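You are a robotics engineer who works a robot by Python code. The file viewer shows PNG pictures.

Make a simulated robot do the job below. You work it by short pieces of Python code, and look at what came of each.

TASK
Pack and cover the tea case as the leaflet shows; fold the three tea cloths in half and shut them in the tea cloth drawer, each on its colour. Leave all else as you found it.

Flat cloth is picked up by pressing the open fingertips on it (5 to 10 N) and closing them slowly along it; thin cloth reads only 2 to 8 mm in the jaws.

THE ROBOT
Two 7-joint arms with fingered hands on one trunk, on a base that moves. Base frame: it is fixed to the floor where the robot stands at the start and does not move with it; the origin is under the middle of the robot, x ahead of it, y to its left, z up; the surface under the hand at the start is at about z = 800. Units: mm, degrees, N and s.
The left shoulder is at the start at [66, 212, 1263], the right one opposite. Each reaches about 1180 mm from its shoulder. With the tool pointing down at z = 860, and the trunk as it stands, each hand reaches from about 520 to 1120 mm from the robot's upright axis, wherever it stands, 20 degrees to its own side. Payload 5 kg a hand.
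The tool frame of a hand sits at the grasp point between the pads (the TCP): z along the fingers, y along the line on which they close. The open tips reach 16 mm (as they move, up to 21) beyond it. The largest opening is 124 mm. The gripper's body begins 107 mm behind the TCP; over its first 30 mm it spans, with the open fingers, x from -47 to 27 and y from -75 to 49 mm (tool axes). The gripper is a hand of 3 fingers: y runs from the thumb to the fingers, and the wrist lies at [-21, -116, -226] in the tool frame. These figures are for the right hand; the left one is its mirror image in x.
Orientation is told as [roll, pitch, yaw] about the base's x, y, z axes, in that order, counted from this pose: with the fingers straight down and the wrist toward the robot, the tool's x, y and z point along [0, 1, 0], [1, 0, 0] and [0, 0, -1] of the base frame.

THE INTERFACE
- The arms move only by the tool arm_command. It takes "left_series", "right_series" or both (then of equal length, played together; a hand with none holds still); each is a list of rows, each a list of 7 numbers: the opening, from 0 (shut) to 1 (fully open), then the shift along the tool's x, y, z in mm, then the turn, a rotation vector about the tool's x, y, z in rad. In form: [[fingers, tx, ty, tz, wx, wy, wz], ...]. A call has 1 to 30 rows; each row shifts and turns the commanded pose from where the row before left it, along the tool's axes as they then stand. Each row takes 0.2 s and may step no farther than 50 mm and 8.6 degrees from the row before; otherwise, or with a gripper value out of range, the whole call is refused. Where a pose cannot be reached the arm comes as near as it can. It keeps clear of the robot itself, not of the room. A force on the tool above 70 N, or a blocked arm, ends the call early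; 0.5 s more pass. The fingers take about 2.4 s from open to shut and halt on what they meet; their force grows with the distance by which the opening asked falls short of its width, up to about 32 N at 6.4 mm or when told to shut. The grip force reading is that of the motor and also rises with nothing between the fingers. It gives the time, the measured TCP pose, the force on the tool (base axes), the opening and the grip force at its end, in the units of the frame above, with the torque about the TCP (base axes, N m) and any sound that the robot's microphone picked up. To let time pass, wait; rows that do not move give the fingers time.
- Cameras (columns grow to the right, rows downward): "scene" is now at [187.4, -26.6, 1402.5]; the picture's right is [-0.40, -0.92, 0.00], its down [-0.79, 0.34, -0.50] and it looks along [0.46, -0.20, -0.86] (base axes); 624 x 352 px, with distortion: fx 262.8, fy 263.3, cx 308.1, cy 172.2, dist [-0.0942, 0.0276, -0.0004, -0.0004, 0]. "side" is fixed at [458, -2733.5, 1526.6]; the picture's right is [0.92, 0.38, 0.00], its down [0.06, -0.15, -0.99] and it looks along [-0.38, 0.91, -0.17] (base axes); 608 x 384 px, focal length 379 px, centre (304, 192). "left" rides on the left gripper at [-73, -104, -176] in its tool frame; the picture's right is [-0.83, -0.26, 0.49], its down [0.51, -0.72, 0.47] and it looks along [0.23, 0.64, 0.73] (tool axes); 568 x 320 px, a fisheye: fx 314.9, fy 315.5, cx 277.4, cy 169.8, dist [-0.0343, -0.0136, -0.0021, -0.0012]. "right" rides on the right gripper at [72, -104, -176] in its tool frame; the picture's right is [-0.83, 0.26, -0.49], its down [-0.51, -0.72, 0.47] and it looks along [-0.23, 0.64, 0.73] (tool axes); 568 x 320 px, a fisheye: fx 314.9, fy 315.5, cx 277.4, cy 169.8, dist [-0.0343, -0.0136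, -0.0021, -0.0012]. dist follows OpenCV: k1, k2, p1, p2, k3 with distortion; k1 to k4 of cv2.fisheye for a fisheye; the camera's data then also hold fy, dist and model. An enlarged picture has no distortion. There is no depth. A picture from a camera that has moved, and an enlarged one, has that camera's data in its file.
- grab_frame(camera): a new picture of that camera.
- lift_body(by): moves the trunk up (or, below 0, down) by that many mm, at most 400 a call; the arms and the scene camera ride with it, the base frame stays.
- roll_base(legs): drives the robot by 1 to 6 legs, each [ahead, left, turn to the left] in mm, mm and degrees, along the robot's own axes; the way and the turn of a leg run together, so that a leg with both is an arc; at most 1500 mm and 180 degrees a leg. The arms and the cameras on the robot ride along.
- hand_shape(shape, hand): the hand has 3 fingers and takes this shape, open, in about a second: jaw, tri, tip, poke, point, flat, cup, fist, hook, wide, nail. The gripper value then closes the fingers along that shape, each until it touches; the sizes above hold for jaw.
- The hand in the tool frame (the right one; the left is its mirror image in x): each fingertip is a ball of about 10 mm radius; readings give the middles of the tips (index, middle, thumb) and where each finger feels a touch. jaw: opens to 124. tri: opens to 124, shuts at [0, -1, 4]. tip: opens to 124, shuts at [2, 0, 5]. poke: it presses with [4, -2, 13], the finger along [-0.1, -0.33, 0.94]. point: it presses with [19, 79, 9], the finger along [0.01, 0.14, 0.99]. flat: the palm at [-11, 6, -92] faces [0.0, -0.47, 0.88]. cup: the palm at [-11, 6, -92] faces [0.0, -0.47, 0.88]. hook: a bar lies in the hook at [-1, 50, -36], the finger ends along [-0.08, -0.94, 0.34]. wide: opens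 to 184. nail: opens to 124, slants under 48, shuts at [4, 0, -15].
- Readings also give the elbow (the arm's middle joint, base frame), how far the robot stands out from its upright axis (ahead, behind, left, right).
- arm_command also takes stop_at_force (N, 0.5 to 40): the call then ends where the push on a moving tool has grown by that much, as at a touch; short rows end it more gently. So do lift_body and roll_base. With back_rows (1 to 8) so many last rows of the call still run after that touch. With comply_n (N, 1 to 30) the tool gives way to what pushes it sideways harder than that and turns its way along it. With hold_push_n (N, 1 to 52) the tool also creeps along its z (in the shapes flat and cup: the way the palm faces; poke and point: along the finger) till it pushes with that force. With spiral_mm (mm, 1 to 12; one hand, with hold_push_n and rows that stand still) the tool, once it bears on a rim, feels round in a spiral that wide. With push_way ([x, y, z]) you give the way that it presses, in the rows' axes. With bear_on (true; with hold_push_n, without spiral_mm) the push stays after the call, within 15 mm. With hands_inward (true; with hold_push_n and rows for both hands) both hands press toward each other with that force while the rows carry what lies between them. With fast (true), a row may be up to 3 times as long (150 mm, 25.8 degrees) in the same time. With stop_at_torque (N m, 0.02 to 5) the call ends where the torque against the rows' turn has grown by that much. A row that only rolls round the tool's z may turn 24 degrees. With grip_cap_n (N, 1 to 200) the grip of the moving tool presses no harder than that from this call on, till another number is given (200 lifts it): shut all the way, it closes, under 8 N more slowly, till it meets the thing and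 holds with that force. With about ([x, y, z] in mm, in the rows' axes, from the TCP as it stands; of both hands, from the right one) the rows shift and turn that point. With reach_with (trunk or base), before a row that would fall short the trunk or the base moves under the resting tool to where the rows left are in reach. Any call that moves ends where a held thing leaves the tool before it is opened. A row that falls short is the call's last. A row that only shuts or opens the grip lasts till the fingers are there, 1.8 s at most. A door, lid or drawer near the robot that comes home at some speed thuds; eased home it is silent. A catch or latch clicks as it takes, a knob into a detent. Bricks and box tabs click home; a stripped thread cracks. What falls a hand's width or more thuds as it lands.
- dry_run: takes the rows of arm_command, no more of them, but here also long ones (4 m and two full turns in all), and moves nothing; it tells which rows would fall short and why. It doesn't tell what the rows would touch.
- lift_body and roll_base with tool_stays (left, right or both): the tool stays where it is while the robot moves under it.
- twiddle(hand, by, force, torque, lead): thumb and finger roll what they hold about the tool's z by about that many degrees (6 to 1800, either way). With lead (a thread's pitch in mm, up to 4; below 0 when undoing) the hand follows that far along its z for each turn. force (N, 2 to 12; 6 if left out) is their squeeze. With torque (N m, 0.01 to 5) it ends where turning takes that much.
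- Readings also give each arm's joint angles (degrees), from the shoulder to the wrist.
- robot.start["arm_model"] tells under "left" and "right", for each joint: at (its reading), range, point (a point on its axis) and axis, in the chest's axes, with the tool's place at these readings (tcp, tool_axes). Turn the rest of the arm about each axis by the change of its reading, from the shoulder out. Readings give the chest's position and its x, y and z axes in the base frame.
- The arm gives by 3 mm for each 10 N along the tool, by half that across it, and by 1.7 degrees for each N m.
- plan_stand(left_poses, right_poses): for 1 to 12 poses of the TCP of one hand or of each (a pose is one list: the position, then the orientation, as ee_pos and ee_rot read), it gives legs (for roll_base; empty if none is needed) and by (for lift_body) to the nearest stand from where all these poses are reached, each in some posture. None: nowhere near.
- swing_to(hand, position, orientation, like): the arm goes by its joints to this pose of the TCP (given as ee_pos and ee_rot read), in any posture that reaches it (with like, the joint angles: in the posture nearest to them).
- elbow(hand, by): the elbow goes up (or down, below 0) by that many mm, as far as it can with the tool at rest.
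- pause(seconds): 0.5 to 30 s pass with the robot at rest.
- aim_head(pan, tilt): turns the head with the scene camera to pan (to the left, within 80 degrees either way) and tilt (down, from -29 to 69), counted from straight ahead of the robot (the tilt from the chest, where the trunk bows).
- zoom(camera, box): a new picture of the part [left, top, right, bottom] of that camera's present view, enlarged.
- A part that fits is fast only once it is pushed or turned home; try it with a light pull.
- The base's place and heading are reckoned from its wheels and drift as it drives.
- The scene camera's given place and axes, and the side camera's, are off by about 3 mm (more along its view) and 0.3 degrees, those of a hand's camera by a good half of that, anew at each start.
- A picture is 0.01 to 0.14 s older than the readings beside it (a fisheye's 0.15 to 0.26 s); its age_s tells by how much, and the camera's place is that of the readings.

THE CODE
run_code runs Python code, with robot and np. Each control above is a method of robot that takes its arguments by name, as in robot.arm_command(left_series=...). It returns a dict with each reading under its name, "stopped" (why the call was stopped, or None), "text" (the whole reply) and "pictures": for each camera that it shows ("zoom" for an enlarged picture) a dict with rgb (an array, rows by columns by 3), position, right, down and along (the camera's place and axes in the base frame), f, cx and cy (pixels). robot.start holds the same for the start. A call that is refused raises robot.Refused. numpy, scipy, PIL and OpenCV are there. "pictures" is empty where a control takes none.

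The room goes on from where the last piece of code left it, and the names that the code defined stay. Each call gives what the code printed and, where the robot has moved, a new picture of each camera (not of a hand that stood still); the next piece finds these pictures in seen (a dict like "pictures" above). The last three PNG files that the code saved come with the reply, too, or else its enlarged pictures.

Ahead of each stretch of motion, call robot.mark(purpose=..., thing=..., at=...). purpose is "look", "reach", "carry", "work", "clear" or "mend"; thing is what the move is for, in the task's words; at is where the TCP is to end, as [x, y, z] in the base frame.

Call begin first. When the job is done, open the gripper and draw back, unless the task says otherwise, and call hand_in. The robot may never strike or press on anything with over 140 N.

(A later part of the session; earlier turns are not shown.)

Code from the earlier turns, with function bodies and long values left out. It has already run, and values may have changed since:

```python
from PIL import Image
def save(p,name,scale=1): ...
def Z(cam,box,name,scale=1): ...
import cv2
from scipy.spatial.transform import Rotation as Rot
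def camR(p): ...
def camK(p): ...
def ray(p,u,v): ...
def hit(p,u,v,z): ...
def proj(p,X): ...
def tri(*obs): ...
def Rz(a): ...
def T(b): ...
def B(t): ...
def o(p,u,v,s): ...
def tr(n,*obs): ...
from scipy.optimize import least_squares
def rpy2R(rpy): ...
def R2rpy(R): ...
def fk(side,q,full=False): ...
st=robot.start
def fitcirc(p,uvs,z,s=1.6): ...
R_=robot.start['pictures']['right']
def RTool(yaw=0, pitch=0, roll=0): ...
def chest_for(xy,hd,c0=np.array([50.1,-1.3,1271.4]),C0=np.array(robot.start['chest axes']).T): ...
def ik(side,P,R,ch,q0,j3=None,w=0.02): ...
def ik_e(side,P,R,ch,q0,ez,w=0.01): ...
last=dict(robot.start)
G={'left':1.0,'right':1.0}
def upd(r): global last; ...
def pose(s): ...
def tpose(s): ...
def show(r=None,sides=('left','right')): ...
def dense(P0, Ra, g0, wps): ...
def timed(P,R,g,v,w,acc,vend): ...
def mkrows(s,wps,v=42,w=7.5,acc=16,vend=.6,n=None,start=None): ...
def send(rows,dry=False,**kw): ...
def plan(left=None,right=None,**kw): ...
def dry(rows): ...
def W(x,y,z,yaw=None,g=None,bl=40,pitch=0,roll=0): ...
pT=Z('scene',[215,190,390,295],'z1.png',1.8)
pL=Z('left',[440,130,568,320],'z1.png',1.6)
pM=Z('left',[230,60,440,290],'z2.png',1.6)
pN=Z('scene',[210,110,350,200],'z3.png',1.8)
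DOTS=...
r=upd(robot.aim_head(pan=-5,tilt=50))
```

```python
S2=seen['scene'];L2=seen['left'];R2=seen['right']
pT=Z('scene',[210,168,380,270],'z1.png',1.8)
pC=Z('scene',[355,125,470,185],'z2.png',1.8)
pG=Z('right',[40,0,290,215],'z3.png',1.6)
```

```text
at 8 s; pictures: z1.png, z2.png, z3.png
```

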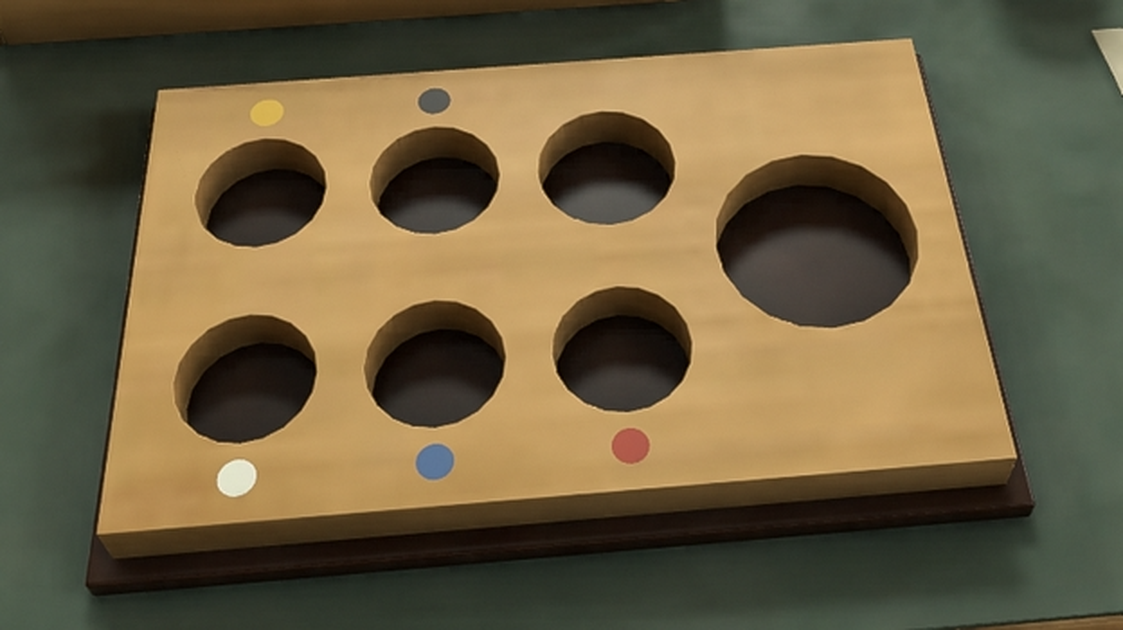

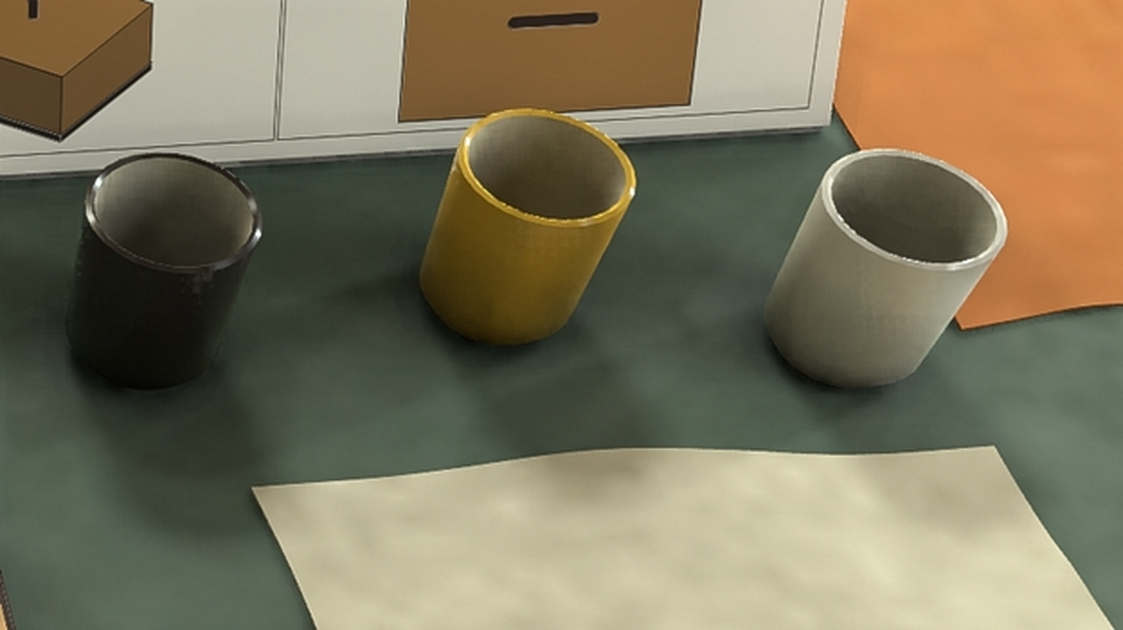

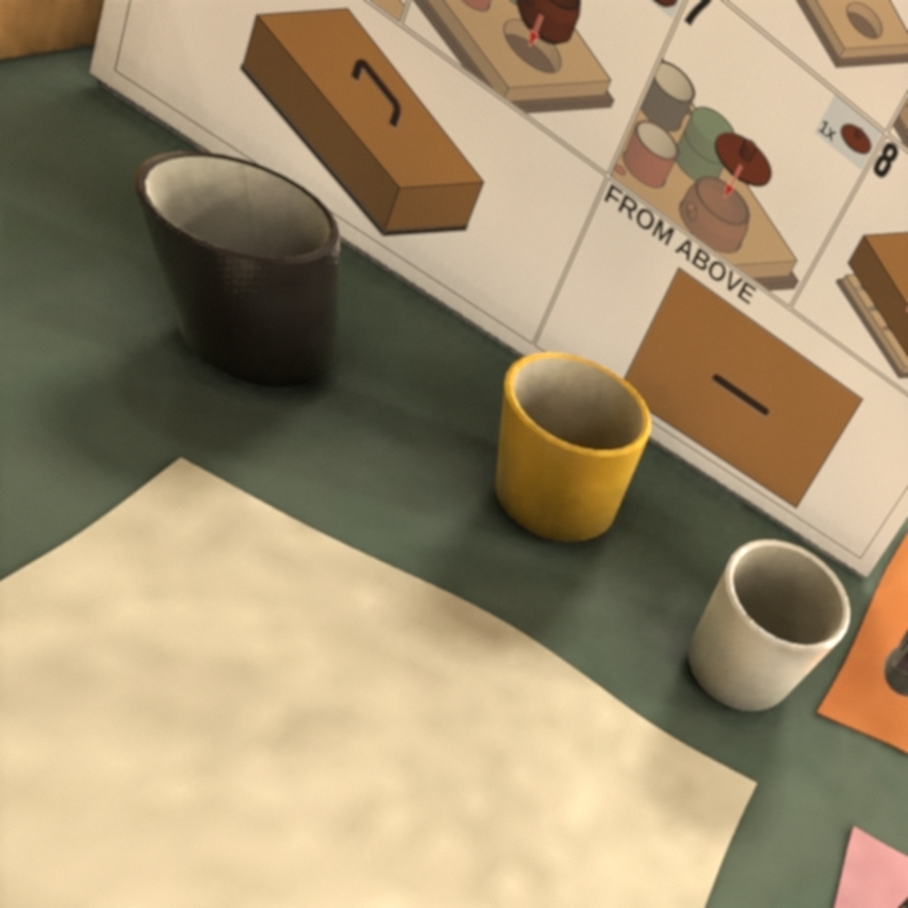

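```python
D2={n:T(hit(*o(pT,u,v,1.8),838)) for n,(u,v) in dict(y=(267,112.5),k=(434,100.5),w=(236.5,478),b=(434.5,461.5),r=(630,445.5),BL=(158,90),BR=(912,38),FR=(1016,458),FL=(98,534)).items()}
for n in D2: print(n,D2[n],D2[n]-DOTS[n])
for z in [860,863,866]:
    print(z,'scene Y',fitcirc(pC,[(456,155),(522,108),(637,188),(575,226)],z,1.8),'W',fitcirc(pC,[(821,187),(882,148),(1008,228),(945,270)],z,1.8),'K',fitcirc(pC,[(83,207),(158,152),(263,222),(185,273)],z,1.8))
    print(z,'right Y',fitcirc(pG,[(503,383),(548,352),(652,422),(605,456)],z),'W',fitcirc(pG,[(726,575),(770,540),(850,612),(805,652)],z),'K',fitcirc(pG,[(136,180),(185,152),(341,238),(290,264)],z))
tr('cream BL',o(pC,252,487,1.8),o(pG,181,458,1.6))
tr('cream BR',o(pC,994,446,1.8),o(pG,757,783,1.6))
tr('orange FL',o(pC,962,329,1.8),o(pG,817,713,1.6))
```

```text
y [648.8 119.4 838. ] [ 0.6 -4.4  0. ]
k [648.3  44.  838. ] [ 0.4 -4.   0. ]
w [473.8 121.5 838. ] [ 0.7 -3.1  0. ]
b [473.1  46.  838. ] [ 0.5 -3.   0. ]
r [472.3 -29.5 838. ] [-0. -3.  0.]
BL [666.7 169.8 838. ] [ 0.7 -4.4  0. ]
BR [ 663.4 -180.5  838. ] [-1.1 -4.3  0. ]
FR [ 452.7 -177.3  838. ] [-1.6 -2.6  0. ]
FL [456.6 171.5 838. ] [ 1.5 -3.   0. ]
860 scene Y [ 768.8 -392.4   29. ] W [ 737.7 -505.1   28.8] K [ 759.7 -263.2   28.7]
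860 right Y [ 772.6 -388.6   29.2] W [ 741.6 -502.8   29. ] K [ 763.2 -259.3   28.8]
863 scene Y [ 765.8 -390.4   28.8] W [ 734.8 -502.5   28.6] K [ 756.7 -261.8   28.6]
863 right Y [ 769.2 -389.8   28.8] W [ 738.6 -502.5   28.6] K [ 760.  -262.2   28.4]
866 scene Y [ 762.7 -388.3   28.7] W [ 731.9 -499.8   28.5] K [ 753.7 -260.5   28.4]
866 right Y [ 765.9 -391.    28.4] W [ 735.7 -502.2   28.3] K [ 756.8 -265.1   28.1]
cream BL T [ 691.2 -283.4  800. ] [1.0, 1.0]
cream BR T [ 685.6 -534.4  799.7] [1.7, 1.7]
orange FL T [ 735.9 -547.   801.9] [1.4, 1.4]
at 8 s; pictures: none, as the robot has not moved
```

```python
HOLE=dict(yellow=(605.5,119.6),black=(605.2,44.3),caddy=(604.6,-31.6),white=(516.5,120.9),blue=(515.8,45.4),red=(515.1,-30.5),pot=(558.7,-117.6))
def mark(p,thing,t): robot.mark(purpose=p,thing=thing,at=[round(float(x),1) for x in B(t[:3])])
rows=plan(right=[W(768,-386.3,925,0,0.66,25),W(768,-386.3,859,0,0.66)])
dry(rows)
mark('reach','yellow cup',(768,-386.3,859))
r=send(rows); show(r,['right']); print(r['right_fingertips'])
```

```text
{'right': 10} every row is in reach
right fingertips at the last pose, as now bent (base frame): [[918.0, -51.0, 855.0], [928.0, -74.0, 854.0], [788.0, -111.0, 858.0]]
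   t: 10.6
   right joints allow a turn about the tool's z of: [140.0, -190.0]
right T [ 768.9 -388.5  858.1] [ 0.1  0.1 -0. ] w 81.9 grip 0.0 F [-0.6  0.1 -0.5] Tq [3. 1. 1.] elb [ 250. -568. 1000.] q [ 55.  50. -27. 100.  41. -70.  26.]
[[7.8, 49.3, 5.2], [-15.6, 51.7, 5.2], [0.1, -51.6, 4.0]]
at 11 s; pictures: scene, right, side
```

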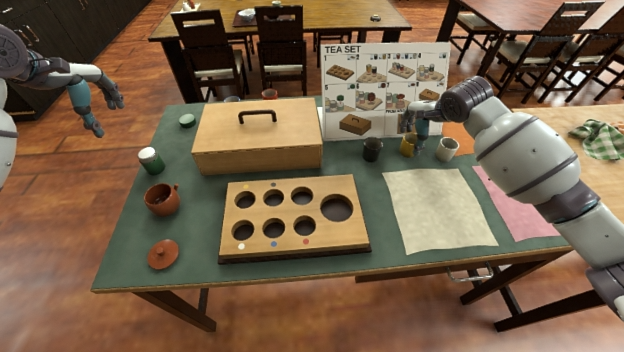

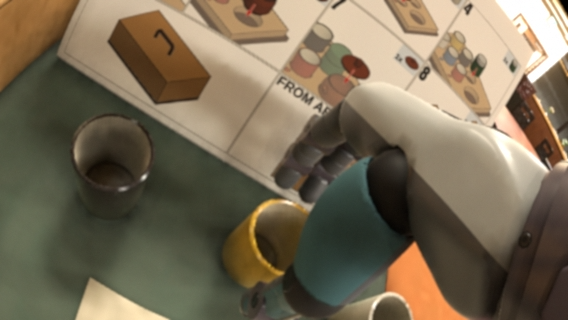

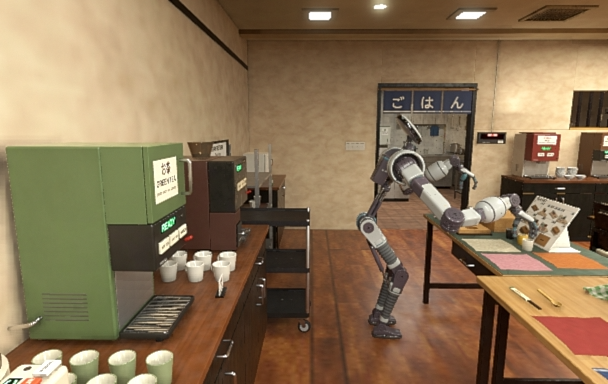

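```python
from scipy.ndimage import map_coordinates, gaussian_filter
def circ(c,rad,n=90,R=None):
    a=np.linspace(0,2*np.pi,n,endpoint=False); d=np.stack([np.cos(a),np.sin(a),0*a],1)*rad
    return B(np.array(c,float)+d)
def ov(p,name,curves=(),pts=(),s=1.6):
    im=cv2.resize(np.asarray(p['rgb']).astype(np.uint8),None,fx=s,fy=s,interpolation=cv2.INTER_CUBIC)
    cols=[(0,255,255),(255,0,255),(0,255,0),(255,255,0),(255,0,0),(255,255,255)]
    for i,c in enumerate(curves):
        for u,v in (proj(p,c)+.5)*s-.5:
            if abs(u)<5000 and abs(v)<5000: cv2.circle(im,(int(round(u*8)),int(round(v*8))),7,cols[i%6],-1,cv2.LINE_AA,3)
    for x in pts:
        u,v=(proj(p,x)[0]+.5)*s-.5; cv2.drawMarker(im,(int(round(u)),int(round(v))),(255,0,0),cv2.MARKER_CROSS,12,1)
    Image.fromarray(im).save(name)
def tips(s):
    P,R=pose(s); return [P+R@np.array(t) for t in last[s+'_fingertips']]
def Zat(cam,t,half,s=None):
    p=robot.grab_frame(camera=cam)['pictures'][cam]; u,v=proj(p,B(t))[0]; H,Wd=p['rgb'].shape[:2]
    hy=half*(H/Wd if cam in('scene','side') else 1)
    box=[max(0,u-half),max(0,v-hy),min(Wd,u+half),min(H,v+hy)]
    return robot.zoom(camera=cam,box=[int(round(b)) for b in box])['pictures']['zoom']
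p=Zat('right',(768,-389,855),85)
ov(p,'z1.png',[circ((768.5,-389.7,863),28.6),circ((768.5,-389.7,801),25)],tips('right'))
```

```text
at 11 s; pictures: z1.png
```

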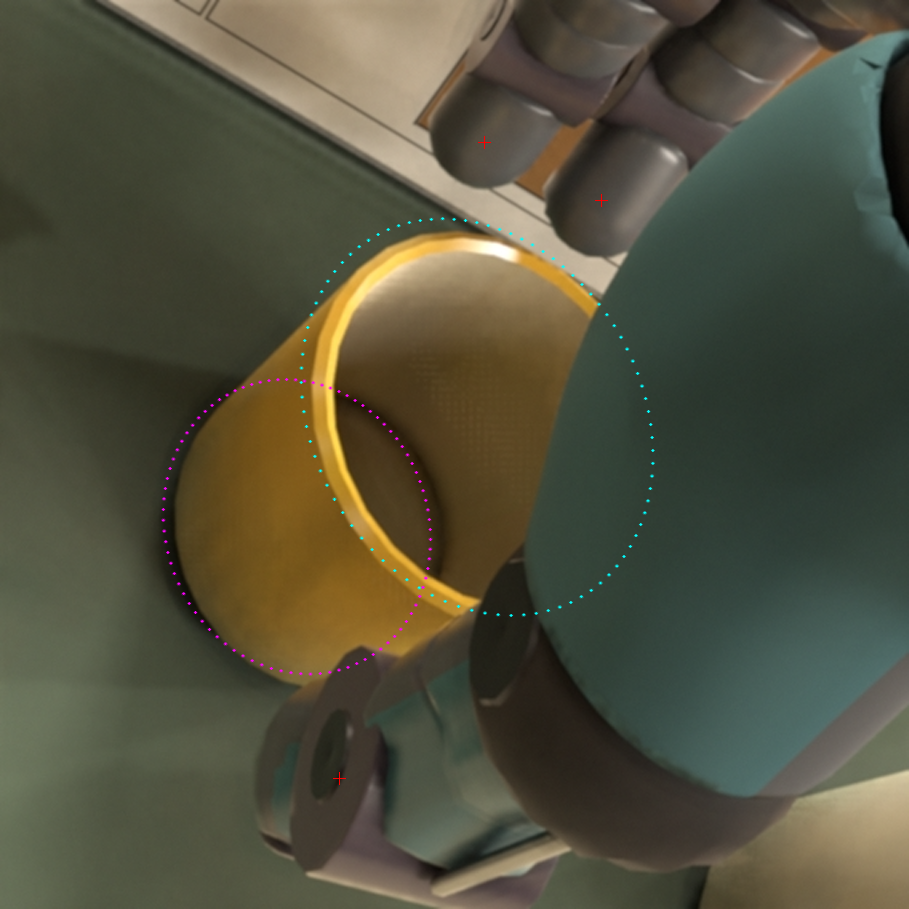

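```python
rimpts=[(313,390),(345,285),(460,232),(560,268),(350,520),(440,608)]
for z in [860,863,866]: print(z,fitcirc(p,rimpts,z),fitcirc(p,[(175,520),(200,430),(215,625),(290,684)],z-62))
```

```text
860 [ 769.2 -393.3   29.1] [ 771.7 -395.3   28. ]
863 [ 767.4 -392.    28.6] [ 770.4 -394.3   27.6]
866 [ 765.6 -390.6   28.1] [ 769.  -393.3   27.3]
at 11 s; pictures: none, as the robot has not moved
```

```python
def row(g,dx=0,dy=0,dz=0,wx=0,wy=0,wz=0): return [float(v) for v in (g,dx,dy,dz,wx,wy,wz)]
def trow(s,g,d,rv=(0,0,0)):
    P,R=pose(s); return row(g,*(R.T@B(d)),*(R.T@B(np.radians(rv))))
r=send({'right':[trow('right',0.62,(-1.5,0,-4)),row(0)]},grip_cap_n=12); show(r,['right']); print(r['right_fingertips'])
print([l for l in r['text'].split('\n') if l.startswith('right_')])
```

```text
t: 12.6
   right joints allow a turn about the tool's z of: [140.0, -190.0]
right T [ 766.3 -387.4  854.4] [ 0.1  0.1 -0. ] w 47.6 grip 11.7 F [-0.1 -0.1  0.8] Tq [ 1. -0. -5.] elb [ 247. -569.  996.] q [ 54.  50. -27. 100.  41. -70.  26.]
[[8.2, 30.9, 4.5], [-14.9, 30.9, 4.9], [-0.2, -38.4, 4.2]]
['right_ee_pos: [854.4, -84.8, 854.4]', 'right_ee_rot: [0.1, 0.1, 21.1]', 'right_contact_force: [-0.1, -0.1, 0.8]', 'right_ft_torque: [0.01, 0.0, -0.05]', 'right_width: 47.6', 'right_grip_force: 11.7', 'right_shape: jaw', 'right_fingertips: [[8.2, 30.9, 4.5], [-14.9, 30.9, 4.9], [-0.2, -38.4, 4.2]]', 'right_touch: [[6.9, 22.8, 4.0], [-11.3, 23.8, 4.0], [0.9, -28.8, 3.0]]', 'right_joint angles: [54.4, 49.7, -27.0, 100.4, 41.1, -70.1, 26.4]', 'right_elbow: [435.3, -441.3, 996.2]']
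at 13 s; pictures: scene, right, side
```

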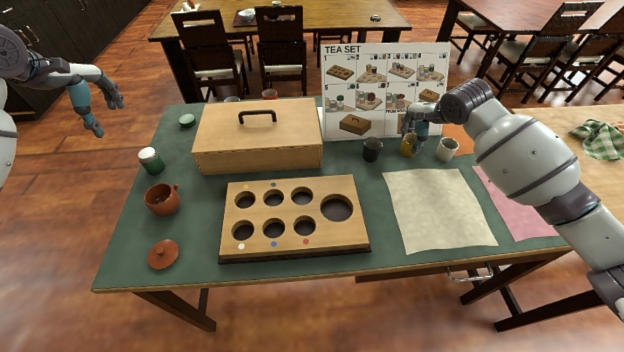

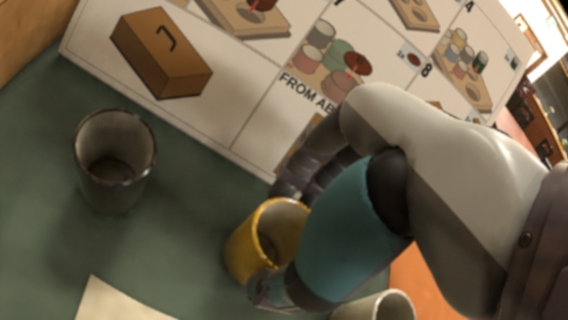

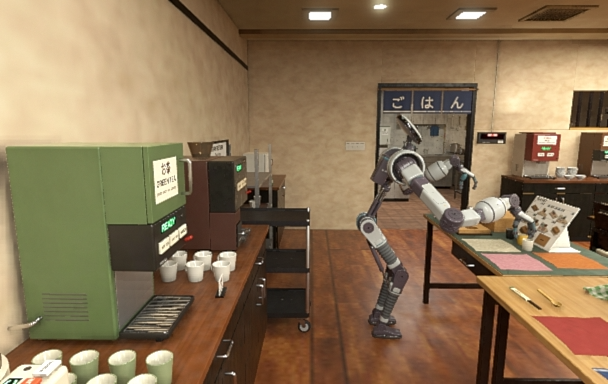

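```python
def ctr(s):
    t=np.array(last[s+'_fingertips']); A=2*(t[1:,:2]-t[0,:2]); b=(t[1:,:2]**2).sum(1)-(t[0,:2]**2).sum()
    c=np.linalg.solve(A,b); return np.array([c[0],c[1],t[:,2].mean()]),np.linalg.norm(t[0,:2]-c)
def tcp_for(xy,off,yaw=0):
    d=T(RTool(yaw)@np.array([off[0],off[1],0])); return xy[0]-d[0],xy[1]-d[1]
c,rad=ctr('right'); print(c,rad)
x,y=tcp_for(HOLE['yellow'],c)
p0,_=tpose('right')
rows=plan(right=[W(p0[0]-5,p0[1],950,0,0,45),W(650,-170,950,0,0,80),W(x,y,945,0,0,30),W(x,y,902,0,0)])
dry(rows)
mark('carry','yellow cup',(x,y,865))
r=send(rows); show(r,['right']); print(ctr('right'))
def held(s,off,dz):
    P,R=pose(s); return T(P+R@np.array([off[0],off[1],dz]))
c,_=ctr('right')
p=Zat('right',(*HOLE['yellow'],860),120)
ov(p,'z1.png',[circ(held('right',c,-8.6),28.6),circ(held('right',c,54),25)]+[circ((*HOLE[k],838),28.4) for k in ('yellow','black','white','blue')],tips('right'))
```

```text
[-3.3 -2.9  4.5] 35.68022868492107
{'right': 19} every row is in reach
right fingertips at the last pose, as now bent (base frame): [[549.0, 352.0, 898.0], [557.0, 331.0, 898.0], [488.0, 320.0, 899.0]]
   t: 17.6
   right joints allow a turn about the tool's z of: [10.0, -250.0]
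right T [609.2 121.7 904.4] [ 0.1  0.1 -0. ] w 45.3 grip 11.9 F [ 1.  -0.4 -1.2] Tq [ 1. -1. -2.] elb [ 418. -299.  951.] q [  72.   14.  -64.  116.   16. -107.   68.]
(array([-2.7, -2. ,  4.5]), np.float64(34.64874267813776))
at 18 s; pictures: scene, right, side, z1.png
```

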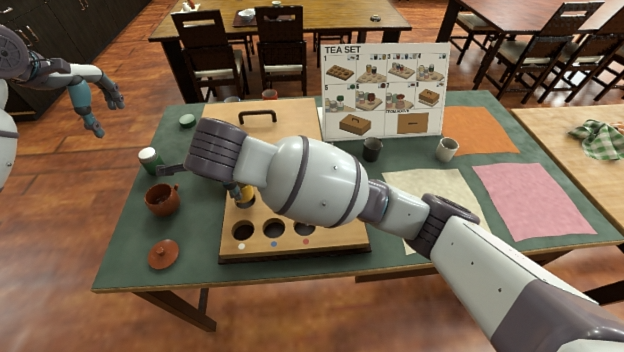

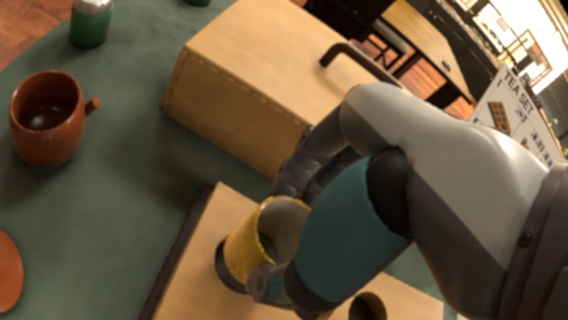

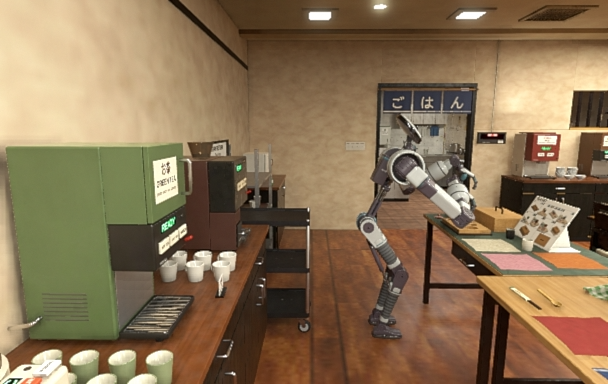

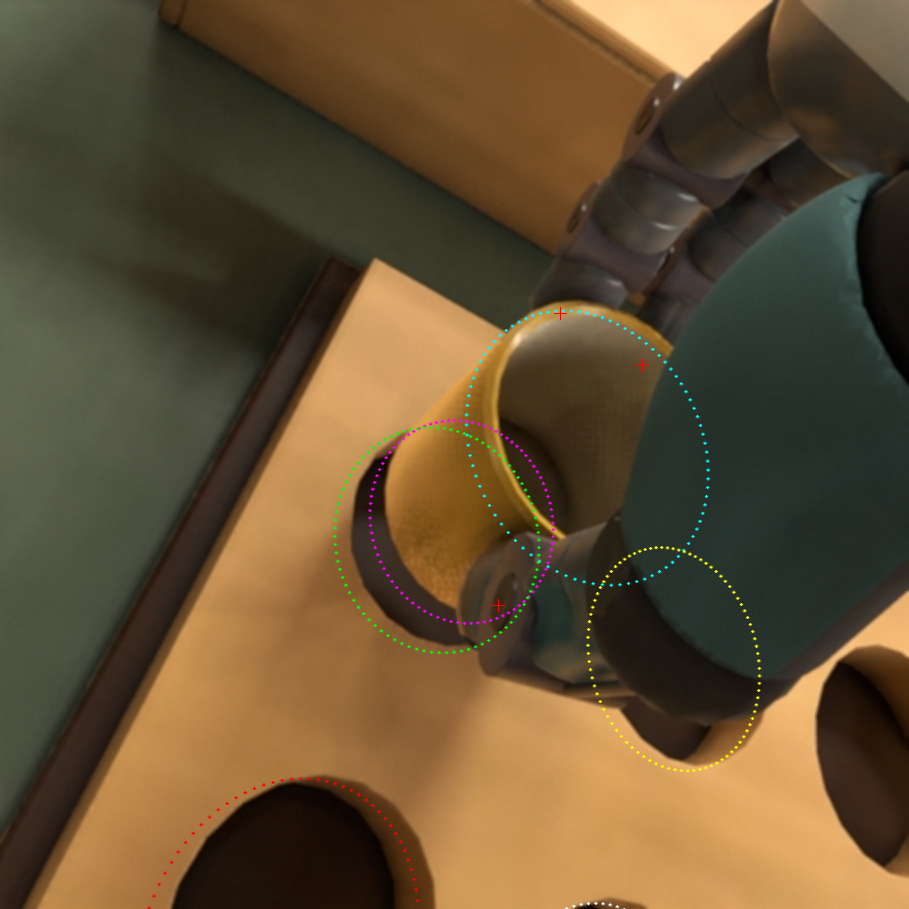

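```python
print(r['right_fingertips'],r.get('right_touch'))
print('hole',fitcirc(p,[(351,525),(360,485),(385,450),(365,580),(400,620),(450,643)],838))
print('white hole',fitcirc(p,[(318,775),(380,792),(420,845),(434,895),(230,805),(180,880)],838))
print('tray BL',T(hit(*o(p,375,258,1.6),838)))
def fitr(p,uvs,z,rad,s=1.6):
    P=np.array([T(hit(*o(p,u,v,s),z)) for u,v in uvs])[:,:2]
    x0=fitcirc(p,uvs,z,s)[:2]
    f=least_squares(lambda x:np.linalg.norm(P-x[:2],axis=1)-rad,x0); return f.x,round(float(np.abs(f.fun).max()),2)
rim=[(484,410),(497,352),(530,312),(575,300),(630,314),(668,347),(497,470),(540,528)]
for z in [905,909,913,917]: print(z,fitcirc(p,rim,z),fitr(p,rim,z,28.6))
print(held('right',c,-8.6))
q=Zat('scene',(*HOLE['yellow'],860),45)
ov(q,'z2.png',[circ(held('right',c,-8.6),28.6),circ(held('right',c,54),25)]+[circ((*HOLE[k],838),28.4) for k in ('yellow','black','white','blue')],tips('right'))
q2=Zat('side',(*HOLE['yellow'],870),30)
save(q2,'z3.png',1.6)
```

```text
[[8.2, 30.9, 4.5], [-15.7, 30.1, 4.9], [1.5, -36.4, 4.2]] [[8.0, 23.8, 4.0], [-11.1, 23.4, 4.2], [0.5, -28.4, 2.5]]
hole [608.3 116.8  27.5]
white hole [518.7 117.7  28.4]
tray BL [669.3 166.9 838. ]
905 [616.7 113.8  29.2] (array([617. , 114.5]), 0.76)
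909 [614.2 115.6  28.6] (array([614.2, 115.6]), 0.44)
913 [611.7 117.4  27.9] (array([611.5, 116.6]), 1.1)
917 [609.3 119.2  27.3] (array([608.7, 117.6]), 1.74)
[607.3 119.  913. ]
at 18 s; pictures: z2.png, z3.png
```

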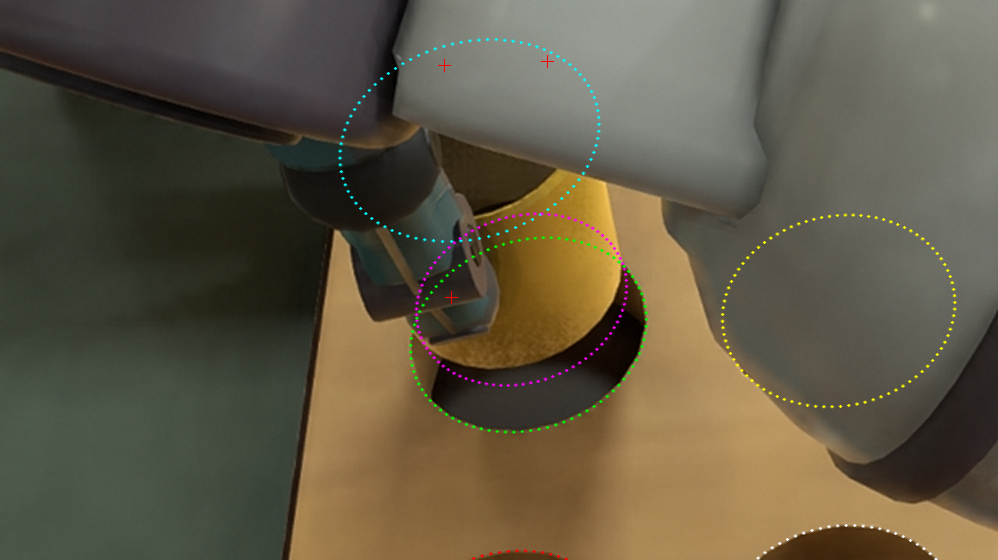

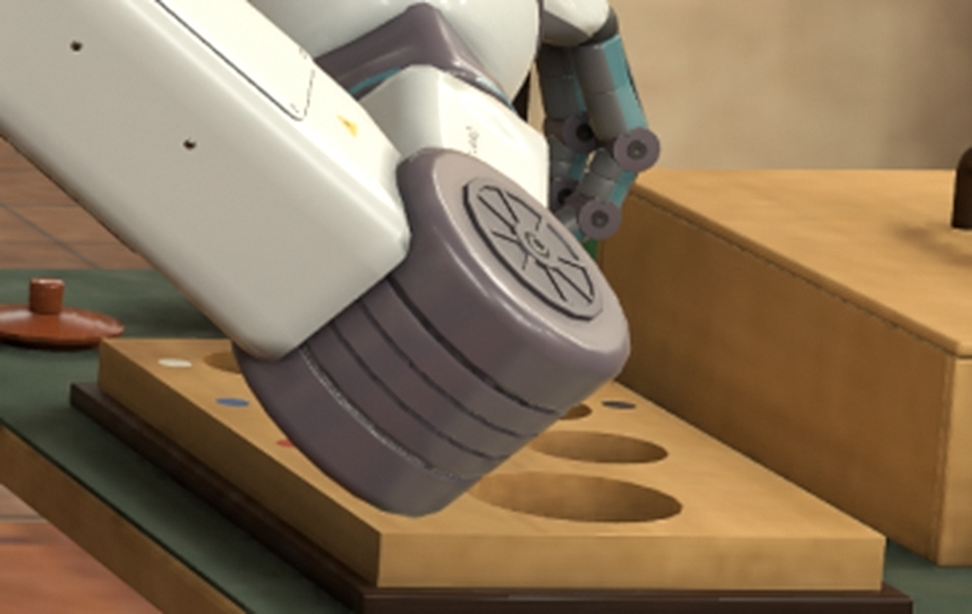

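```python
def camtool(p,P,R): return R.T@(np.array(p['position'])-P), np.round(R.T@camR(p),4).T.tolist()
P,R=pose('right')
print(camtool(p,P,R)); print(camtool(seen['right'],P,R))
print(camtool(R_,np.array(st['right_ee_pos']),rpy2R(st['right_ee_rot'])))
g=robot.grab_frame(camera='right'); print(g['text'])
p2=Zat('right',tpose('right')[0],60)
ov(p2,'z1.png',[circ(held('right',c,-8.6),28.6)],tips('right'))
```

```text
(array([  73.2, -103.2, -178.2]), [[-0.8312, 0.261, -0.4911], [-0.5051, -0.7236, 0.4704], [-0.2325, 0.639, 0.7332]])
(array([  73.2, -103.2, -178.2]), [[-0.8312, 0.261, -0.4911], [-0.5051, -0.7236, 0.4704], [-0.2325, 0.639, 0.7332]])
(array([  74.8, -103.8, -176.9]), [[-0.8318, 0.2618, -0.4896], [-0.5046, -0.724, 0.4702], [-0.2314, 0.6382, 0.7343]])
taken
at 18 s; pictures: z1.png
```

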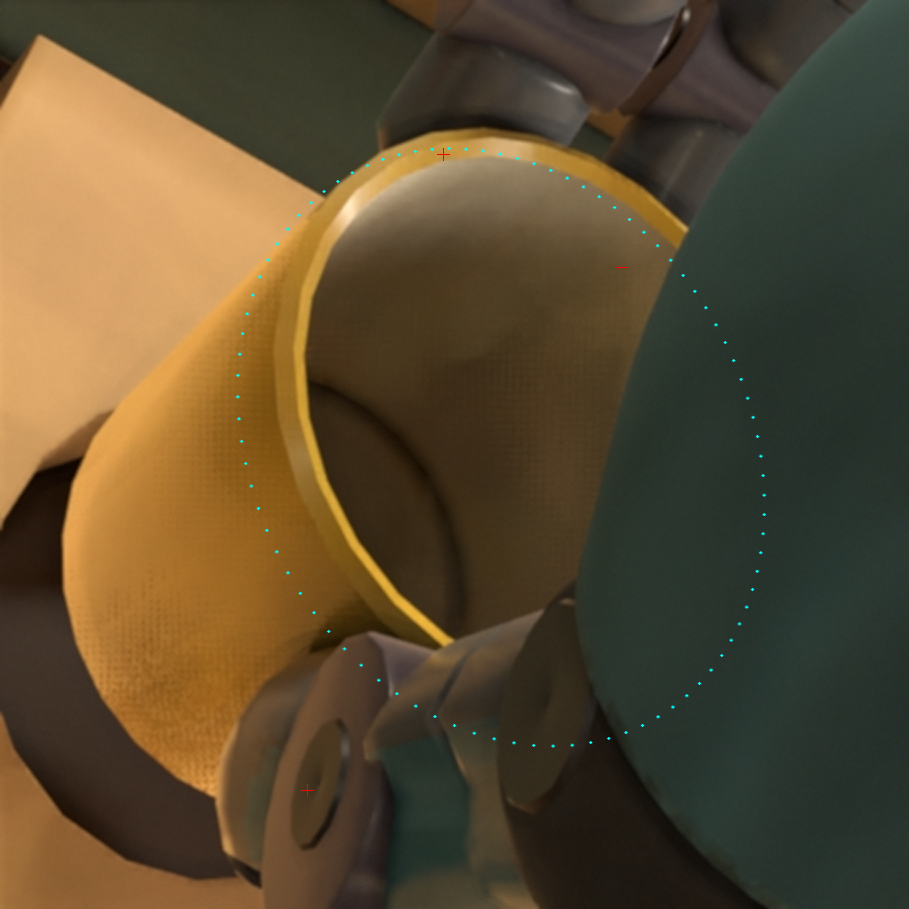

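```python
rim=[(275,360),(292,260),(325,195),(385,145),(470,127),(560,140),(640,187),(300,500),(360,592),(410,635)]
for z in [909,911,913]: print(z,fitr(p2,rim,z,28.6),fitr(p2,[(63,540),(75,650),(130,735),(210,795)],z-62,25),fitr(p2,[(63,540),(75,650),(130,735),(210,795)],z-60,25))
print(fitr(p2,[(15,745),(62,815),(125,860),(200,879),(38,470)],838,28.4))
```

```text
909 (array([614.1, 115.9]), 0.56) (array([612.1, 115.5]), 0.34) (array([611.4, 116. ]), 0.32)
911 (array([612.8, 116.4]), 0.47) (array([611.4, 116. ]), 0.32) (array([610.7, 116.6]), 0.3)
913 (array([611.5, 116.9]), 0.49) (array([610.7, 116.6]), 0.3) (array([610. , 117.1]), 0.27)
(array([608.1, 116.4]), 0.22)
at 18 s; pictures: none, as the robot has not moved
```

```python
mark('carry','yellow cup',(606,121.7,865))
rows=[trow('right',0,(-3.2,0.2,-3))]+[trow('right',0,(0,0,-d)) for d in (5,5,5,5,5,4,3,2,2,2,2,2,2)]
r=send({'right':rows},stop_at_force=4); show(r,['right'])
```

```text
STOPPED stopped in row 12 (right hand): the force on the tool changed by as much as was asked; the commanded pose now lies on the row's line, as far along as the tool got
   t: 20.4
   right joints allow a turn about the tool's z of: [20.0, -250.0]
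   stopped in row 12 (right hand): the force on the tool changed by as much as was asked; the commanded pose now lies on the row's line, as far along as the tool got
right T [604.7 121.7 866.1] [ 0.1  0.  -0. ] w 45.0 grip 12.0 F [1.9 0.1 0.6] Tq [-2. -6. -1.] elb [ 402. -308.  936.] q [  70.   15.  -66.  115.   13. -104.   70.]
at 20 s; pictures: scene, right, side
```

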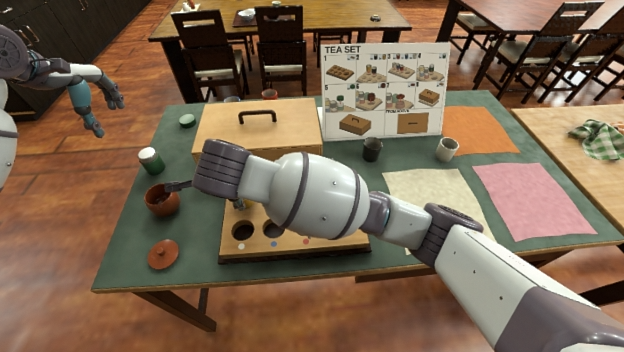

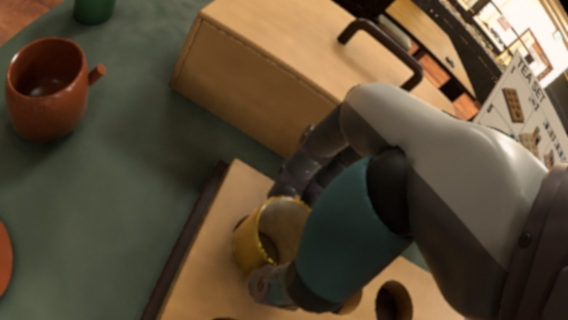

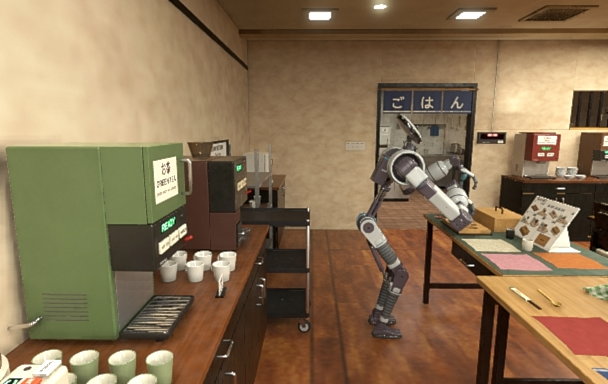

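```python
CAMS={'left':[],'right':[np.array([74.8,-103.8,-176.9]),np.array([73.2,-103.2,-178.2])]}
def upd(r):
    last.update(r)
    for s in CAMS:
        p=r.get('pictures',{}).get(s)
        if p is not None:
            P,R=pose(s); CAMS[s].append(R.T@(np.array(p['position'])-P))
    return r
upd(r)
def release(s,g,thing,up=42):
    p,_=tpose(s); mark('clear',thing,(p[0],p[1],p[2]+up))
    return send({s:[row(g)]})
r=release('right',0.56,'yellow cup'); show(r,['right'])
p0,_=tpose('right')
rows=plan(right=[W(p0[0],p0[1],932,0,0.56,25),W(660,-150,935,0,0.62,70),W(757,-260,930,0,0.66,25),W(757,-260,854,0,0.66)])
mark('reach','black cup',(757,-260,854))
r=send(rows); show(r,['right'])
p=Zat('right',(758.5,-263.5,855),85)
ov(p,'z1.png',[circ((758.5,-263.5,863),28.6),circ((758.5,-263.5,801),25)],tips('right'))
print(np.array(CAMS['right']))
```

```text
t: 21.9
   right joints allow a turn about the tool's z of: [20.0, -250.0]
right T [604.7 121.1 865.7] [ 0.1  0.1 -0. ] w 68.9 grip 0.0 F [ 0.2 -1.1  0.2] Tq [-1.  0. -1.] elb [ 402. -308.  936.] q [  70.   15.  -66.  115.   14. -104.   69.]
   t: 25.5
   right joints allow a turn about the tool's z of: [60.0, -210.0]
right T [ 759.  -258.9  854.6] [ 0.2 -0.2 -0. ] w 82.2 grip 0.1 F [-0.1 -0.1 -0.5] Tq [-3.  1.  2.] elb [ 296. -551. 1012.] q [ 64.  48. -45. 106.  35. -73.  43.]
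[[  74.8 -103.8 -176.9]
 [  73.2 -103.2 -178.2]]
at 26 s; pictures: scene, right, side, z1.png
```

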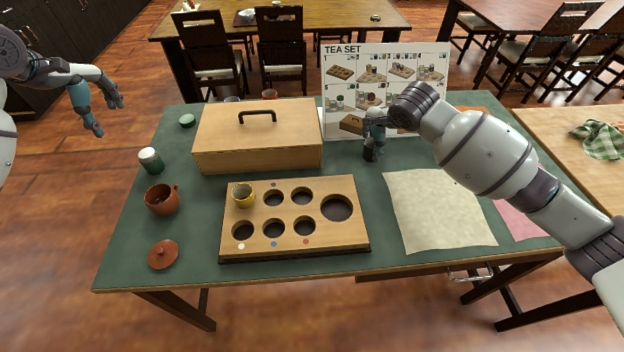

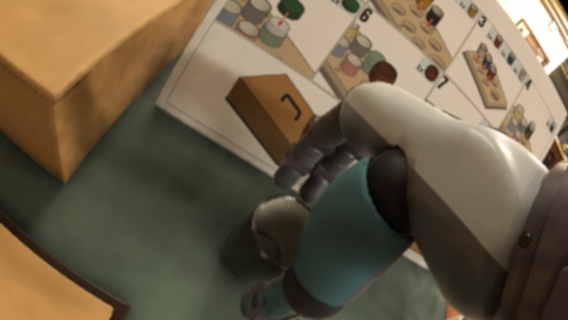

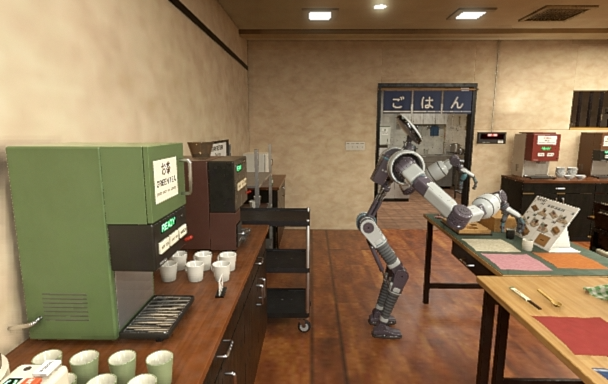

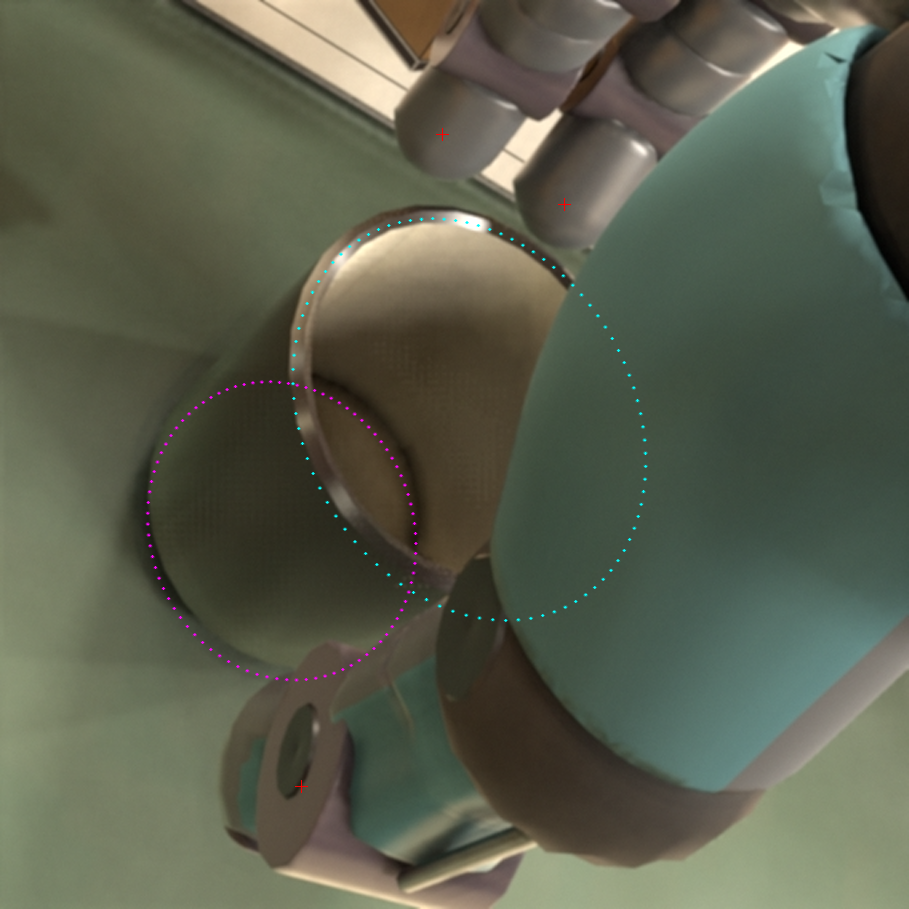

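```python
def camsample(s):
    p=robot.grab_frame(camera=s)['pictures'][s]; P,R=pose(s); CAMS[s].append(R.T@(np.array(p['position'])-P)); return p
camsample('right')
r=send({'right':[row(0)]},grip_cap_n=12); show(r,['right']); camsample('right')
p0,_=tpose('right'); x,y=HOLE['black'][0]+.3,HOLE['black'][1]+1.9
rows=plan(right=[W(p0[0]-8,p0[1],925,0,0,40),W(655,-170,935,0,0,60),W(x,y,935,0,0,25),W(x,y,900,0,0)])
mark('carry','black cup',(x,y,866))
r=send(rows); show(r,['right']); camsample('right')
HC={k:np.array(v)+[2.7,-3.0] for k,v in HOLE.items()}
p=Zat('right',(*HC['black'],870),85)
z=tpose('right')[0][2]
ov(p,'z1.png',[circ((*HC['black'],z+8.6),28.6),circ((*HC['black'],z-53.4),25)]+[circ((*HC[k],838),28.4) for k in ('black','white','blue')],tips('right'))
print(np.array(CAMS['right']))
```

```text
t: 28.1
   right joints allow a turn about the tool's z of: [60.0, -210.0]
right T [ 759.1 -259.   854.6] [ 0.1 -0.2 -0. ] w 45.0 grip 11.7 F [-0.5  0.2 -0.5] Tq [-4.  1.  1.] elb [ 295. -551. 1014.] q [ 64.  48. -45. 106.  35. -73.  43.]
   t: 31.4
   right joints allow a turn about the tool's z of: [80.0, -250.0]
right T [601.5  46.  899.6] [ 0.1  0.3 -0. ] w 45.4 grip 12.3 F [ 0.1  0.1 -0.7] Tq [-2.  1.  1.] elb [ 392. -371.  949.] q [  69.   23.  -61.  123.   18. -105.   67.]
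[[  74.8 -103.8 -176.9]
 [  73.2 -103.2 -178.2]
 [  73.3 -104.2 -176.3]
 [  73.1 -104.2 -176.3]
 [  73.1 -104.7 -176.3]]
at 31 s; pictures: scene, right, side, z1.png
```

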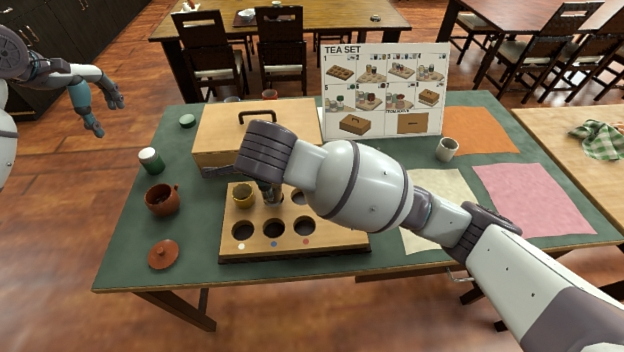

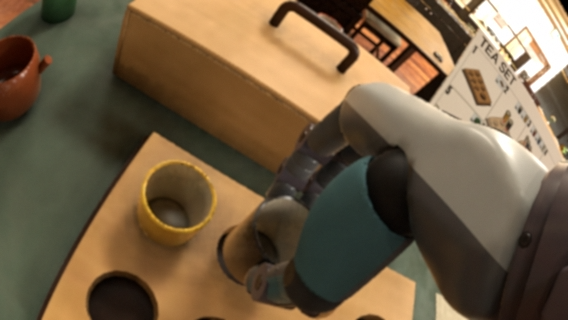

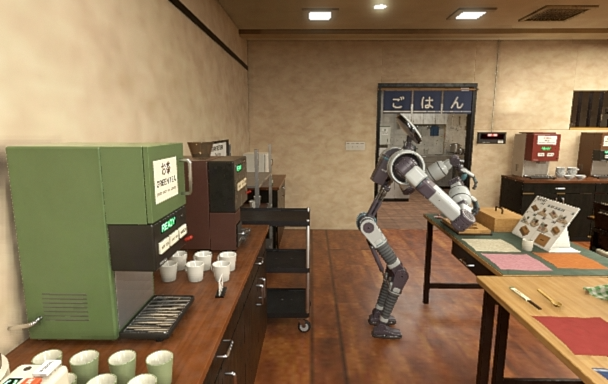

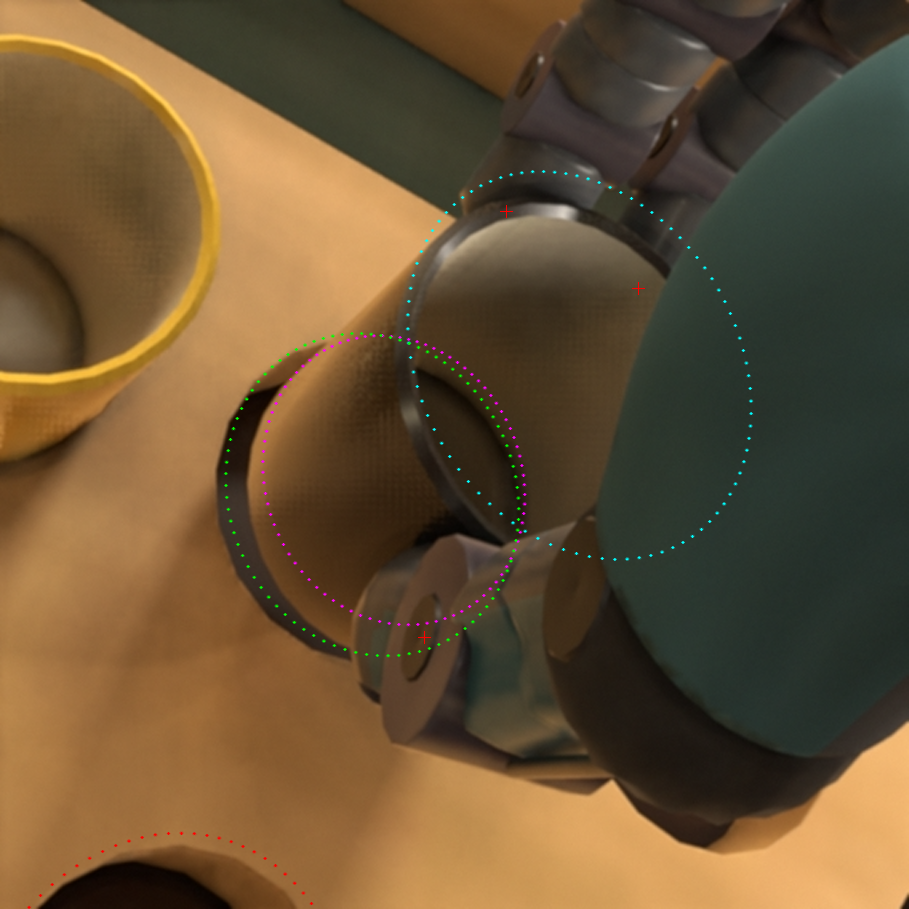

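```python
h,e=fitr(p,[(217,480),(232,565),(270,618),(325,655),(228,420),(262,370),(310,345)],838,28.4); print(h,e)
cu,e=fitr(p,[(397,370),(410,280),(455,222),(530,201),(600,213),(660,262),(430,470),(490,535)],z+8.5,28.6); print(cu,e)
cb,e=fitr(p,[(247,480),(258,550),(290,605),(345,650)],z-52,25); print(cb,e)
print('yellow',fitr(p,[(220,220),(185,115),(100,50),(25,34),(190,320),(120,372),(30,385)],875,28.6))
d=h-(cu+cb)/2; print(d)
def lower(s,d,depth,fast,f=4,g=0):
    rows=[trow(s,g,(d[0],d[1],-2))]+[trow(s,g,(0,0,-5))]*int(fast//5)+[trow(s,g,(0,0,-2))]*int(np.ceil((depth-2-5*(fast//5))/2))
    return send({s:rows},stop_at_force=f)
if np.linalg.norm(d)<5:
    r=lower('right',d,38,25); show(r,['right'])
```

```text
[606.   42.5] 0.37
[602.8  41. ] 1.69
[601.6  41.9] 0.29
yellow (array([605.5, 118. ]), 0.77)
[3.8 1. ]
STOPPED stopped in row 12 (right hand): the force on the tool changed by as much as was asked; the commanded pose now lies on the row's line, as far along as the tool got
   t: 34.3
   right joints allow a turn about the tool's z of: [20.0, -250.0]
   stopped in row 12 (right hand): the force on the tool changed by as much as was asked; the commanded pose now lies on the row's line, as far along as the tool got
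right T [607.6  47.3 867.2] [ 0.1  0.3 -0. ] w 45.5 grip 12.1 F [-0.3  0.1  0.8] Tq [-2. -2. -1.] elb [ 380. -372.  941.] q [  67.   23.  -62.  121.   15. -102.   66.]
at 34 s; pictures: scene, right, side
```

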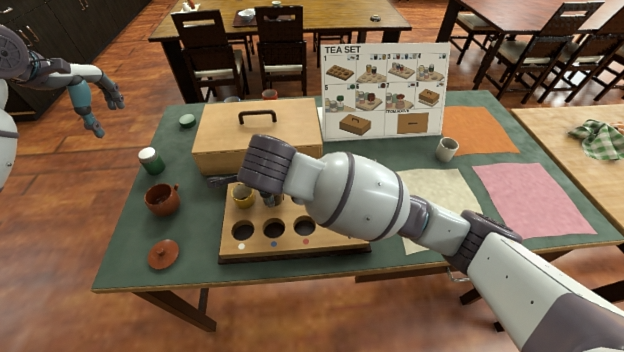

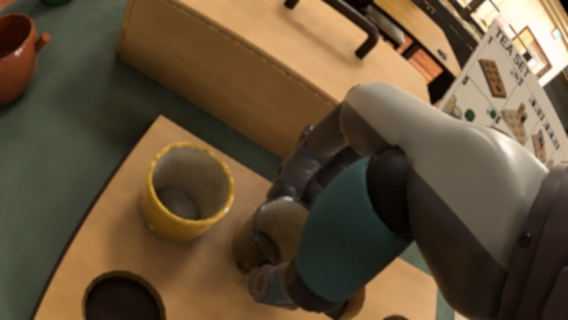

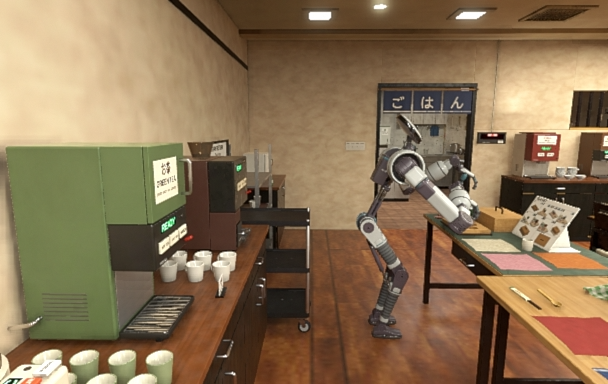

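```python
CMD={s:pose(s) for s in ('left','right')}
def step(PR,rw): 
    P,R=PR; return P+R@np.array(rw[1:4]),R@Rot.from_rotvec(rw[4:7]).as_matrix()
def send(rows,**kw):
    n=len(next(iter(rows.values()))); k=int(np.ceil(n/30)); cuts=np.linspace(0,n,k+1).round().astype(int)
    for a,b in zip(cuts[:-1],cuts[1:]):
        r=upd(robot.arm_command(**{s+'_series':rows[s][a:b] for s in rows},**kw))
        bad=bool(r['stopped']) or 'short' in r['text']
        for s in rows:
            G[s]=rows[s][b-1][0]
            for rw in rows[s][a:b]: CMD[s]=step(CMD[s],rw)
            P,R=pose(s)
            if bad or any(x in kw for x in('hold_push_n','comply_n','about')) or np.linalg.norm(P-CMD[s][0])>6: CMD[s]=(P,R)
        if bad: break
    return r
def sync():
    for s in CMD: CMD[s]=pose(s)
def plan(left=None,right=None,**kw):
    d={s:w for s,w in (('left',left),('right',right)) if w is not None}
    n=max(len(mkrows(s,d[s],start=CMD[s],**kw)) for s in d)
    return {s:mkrows(s,d[s],n=n,start=CMD[s],**kw) for s in d}
def cpos(s): return T(CMD[s][0])
r=release('right',0.56,'black cup')
p0=cpos('right')
rows=plan(right=[W(p0[0],p0[1],925,0,0.56,22),W(650,-200,930,0,0.62,70),W(737,-500,925,0,0.66,25),W(737,-500,854,0,0.66)])
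mark('reach','white cup',(737,-500,854))
r=send(rows); show(r,['right']); camsample('right')
p=Zat('right',(738,-503.5,855),85)
ov(p,'z1.png',[circ((738,-503.5,863),28.6),circ((738,-503.5,801),25)],tips('right'))
```

```text
t: 40.1
   right joints allow a turn about the tool's z of: [150.0, -180.0]
right T [ 738.8 -498.   856.4] [-0.3 -0.1  0.1] w 81.8 grip 0.0 F [ 0.5  0.1 -0.2] Tq [-0.  2. -2.] elb [ 197. -640. 1091.] q [ 56.  66. -36.  97.  54. -56.  24.]
at 40 s; pictures: scene, right, side, z1.png
```

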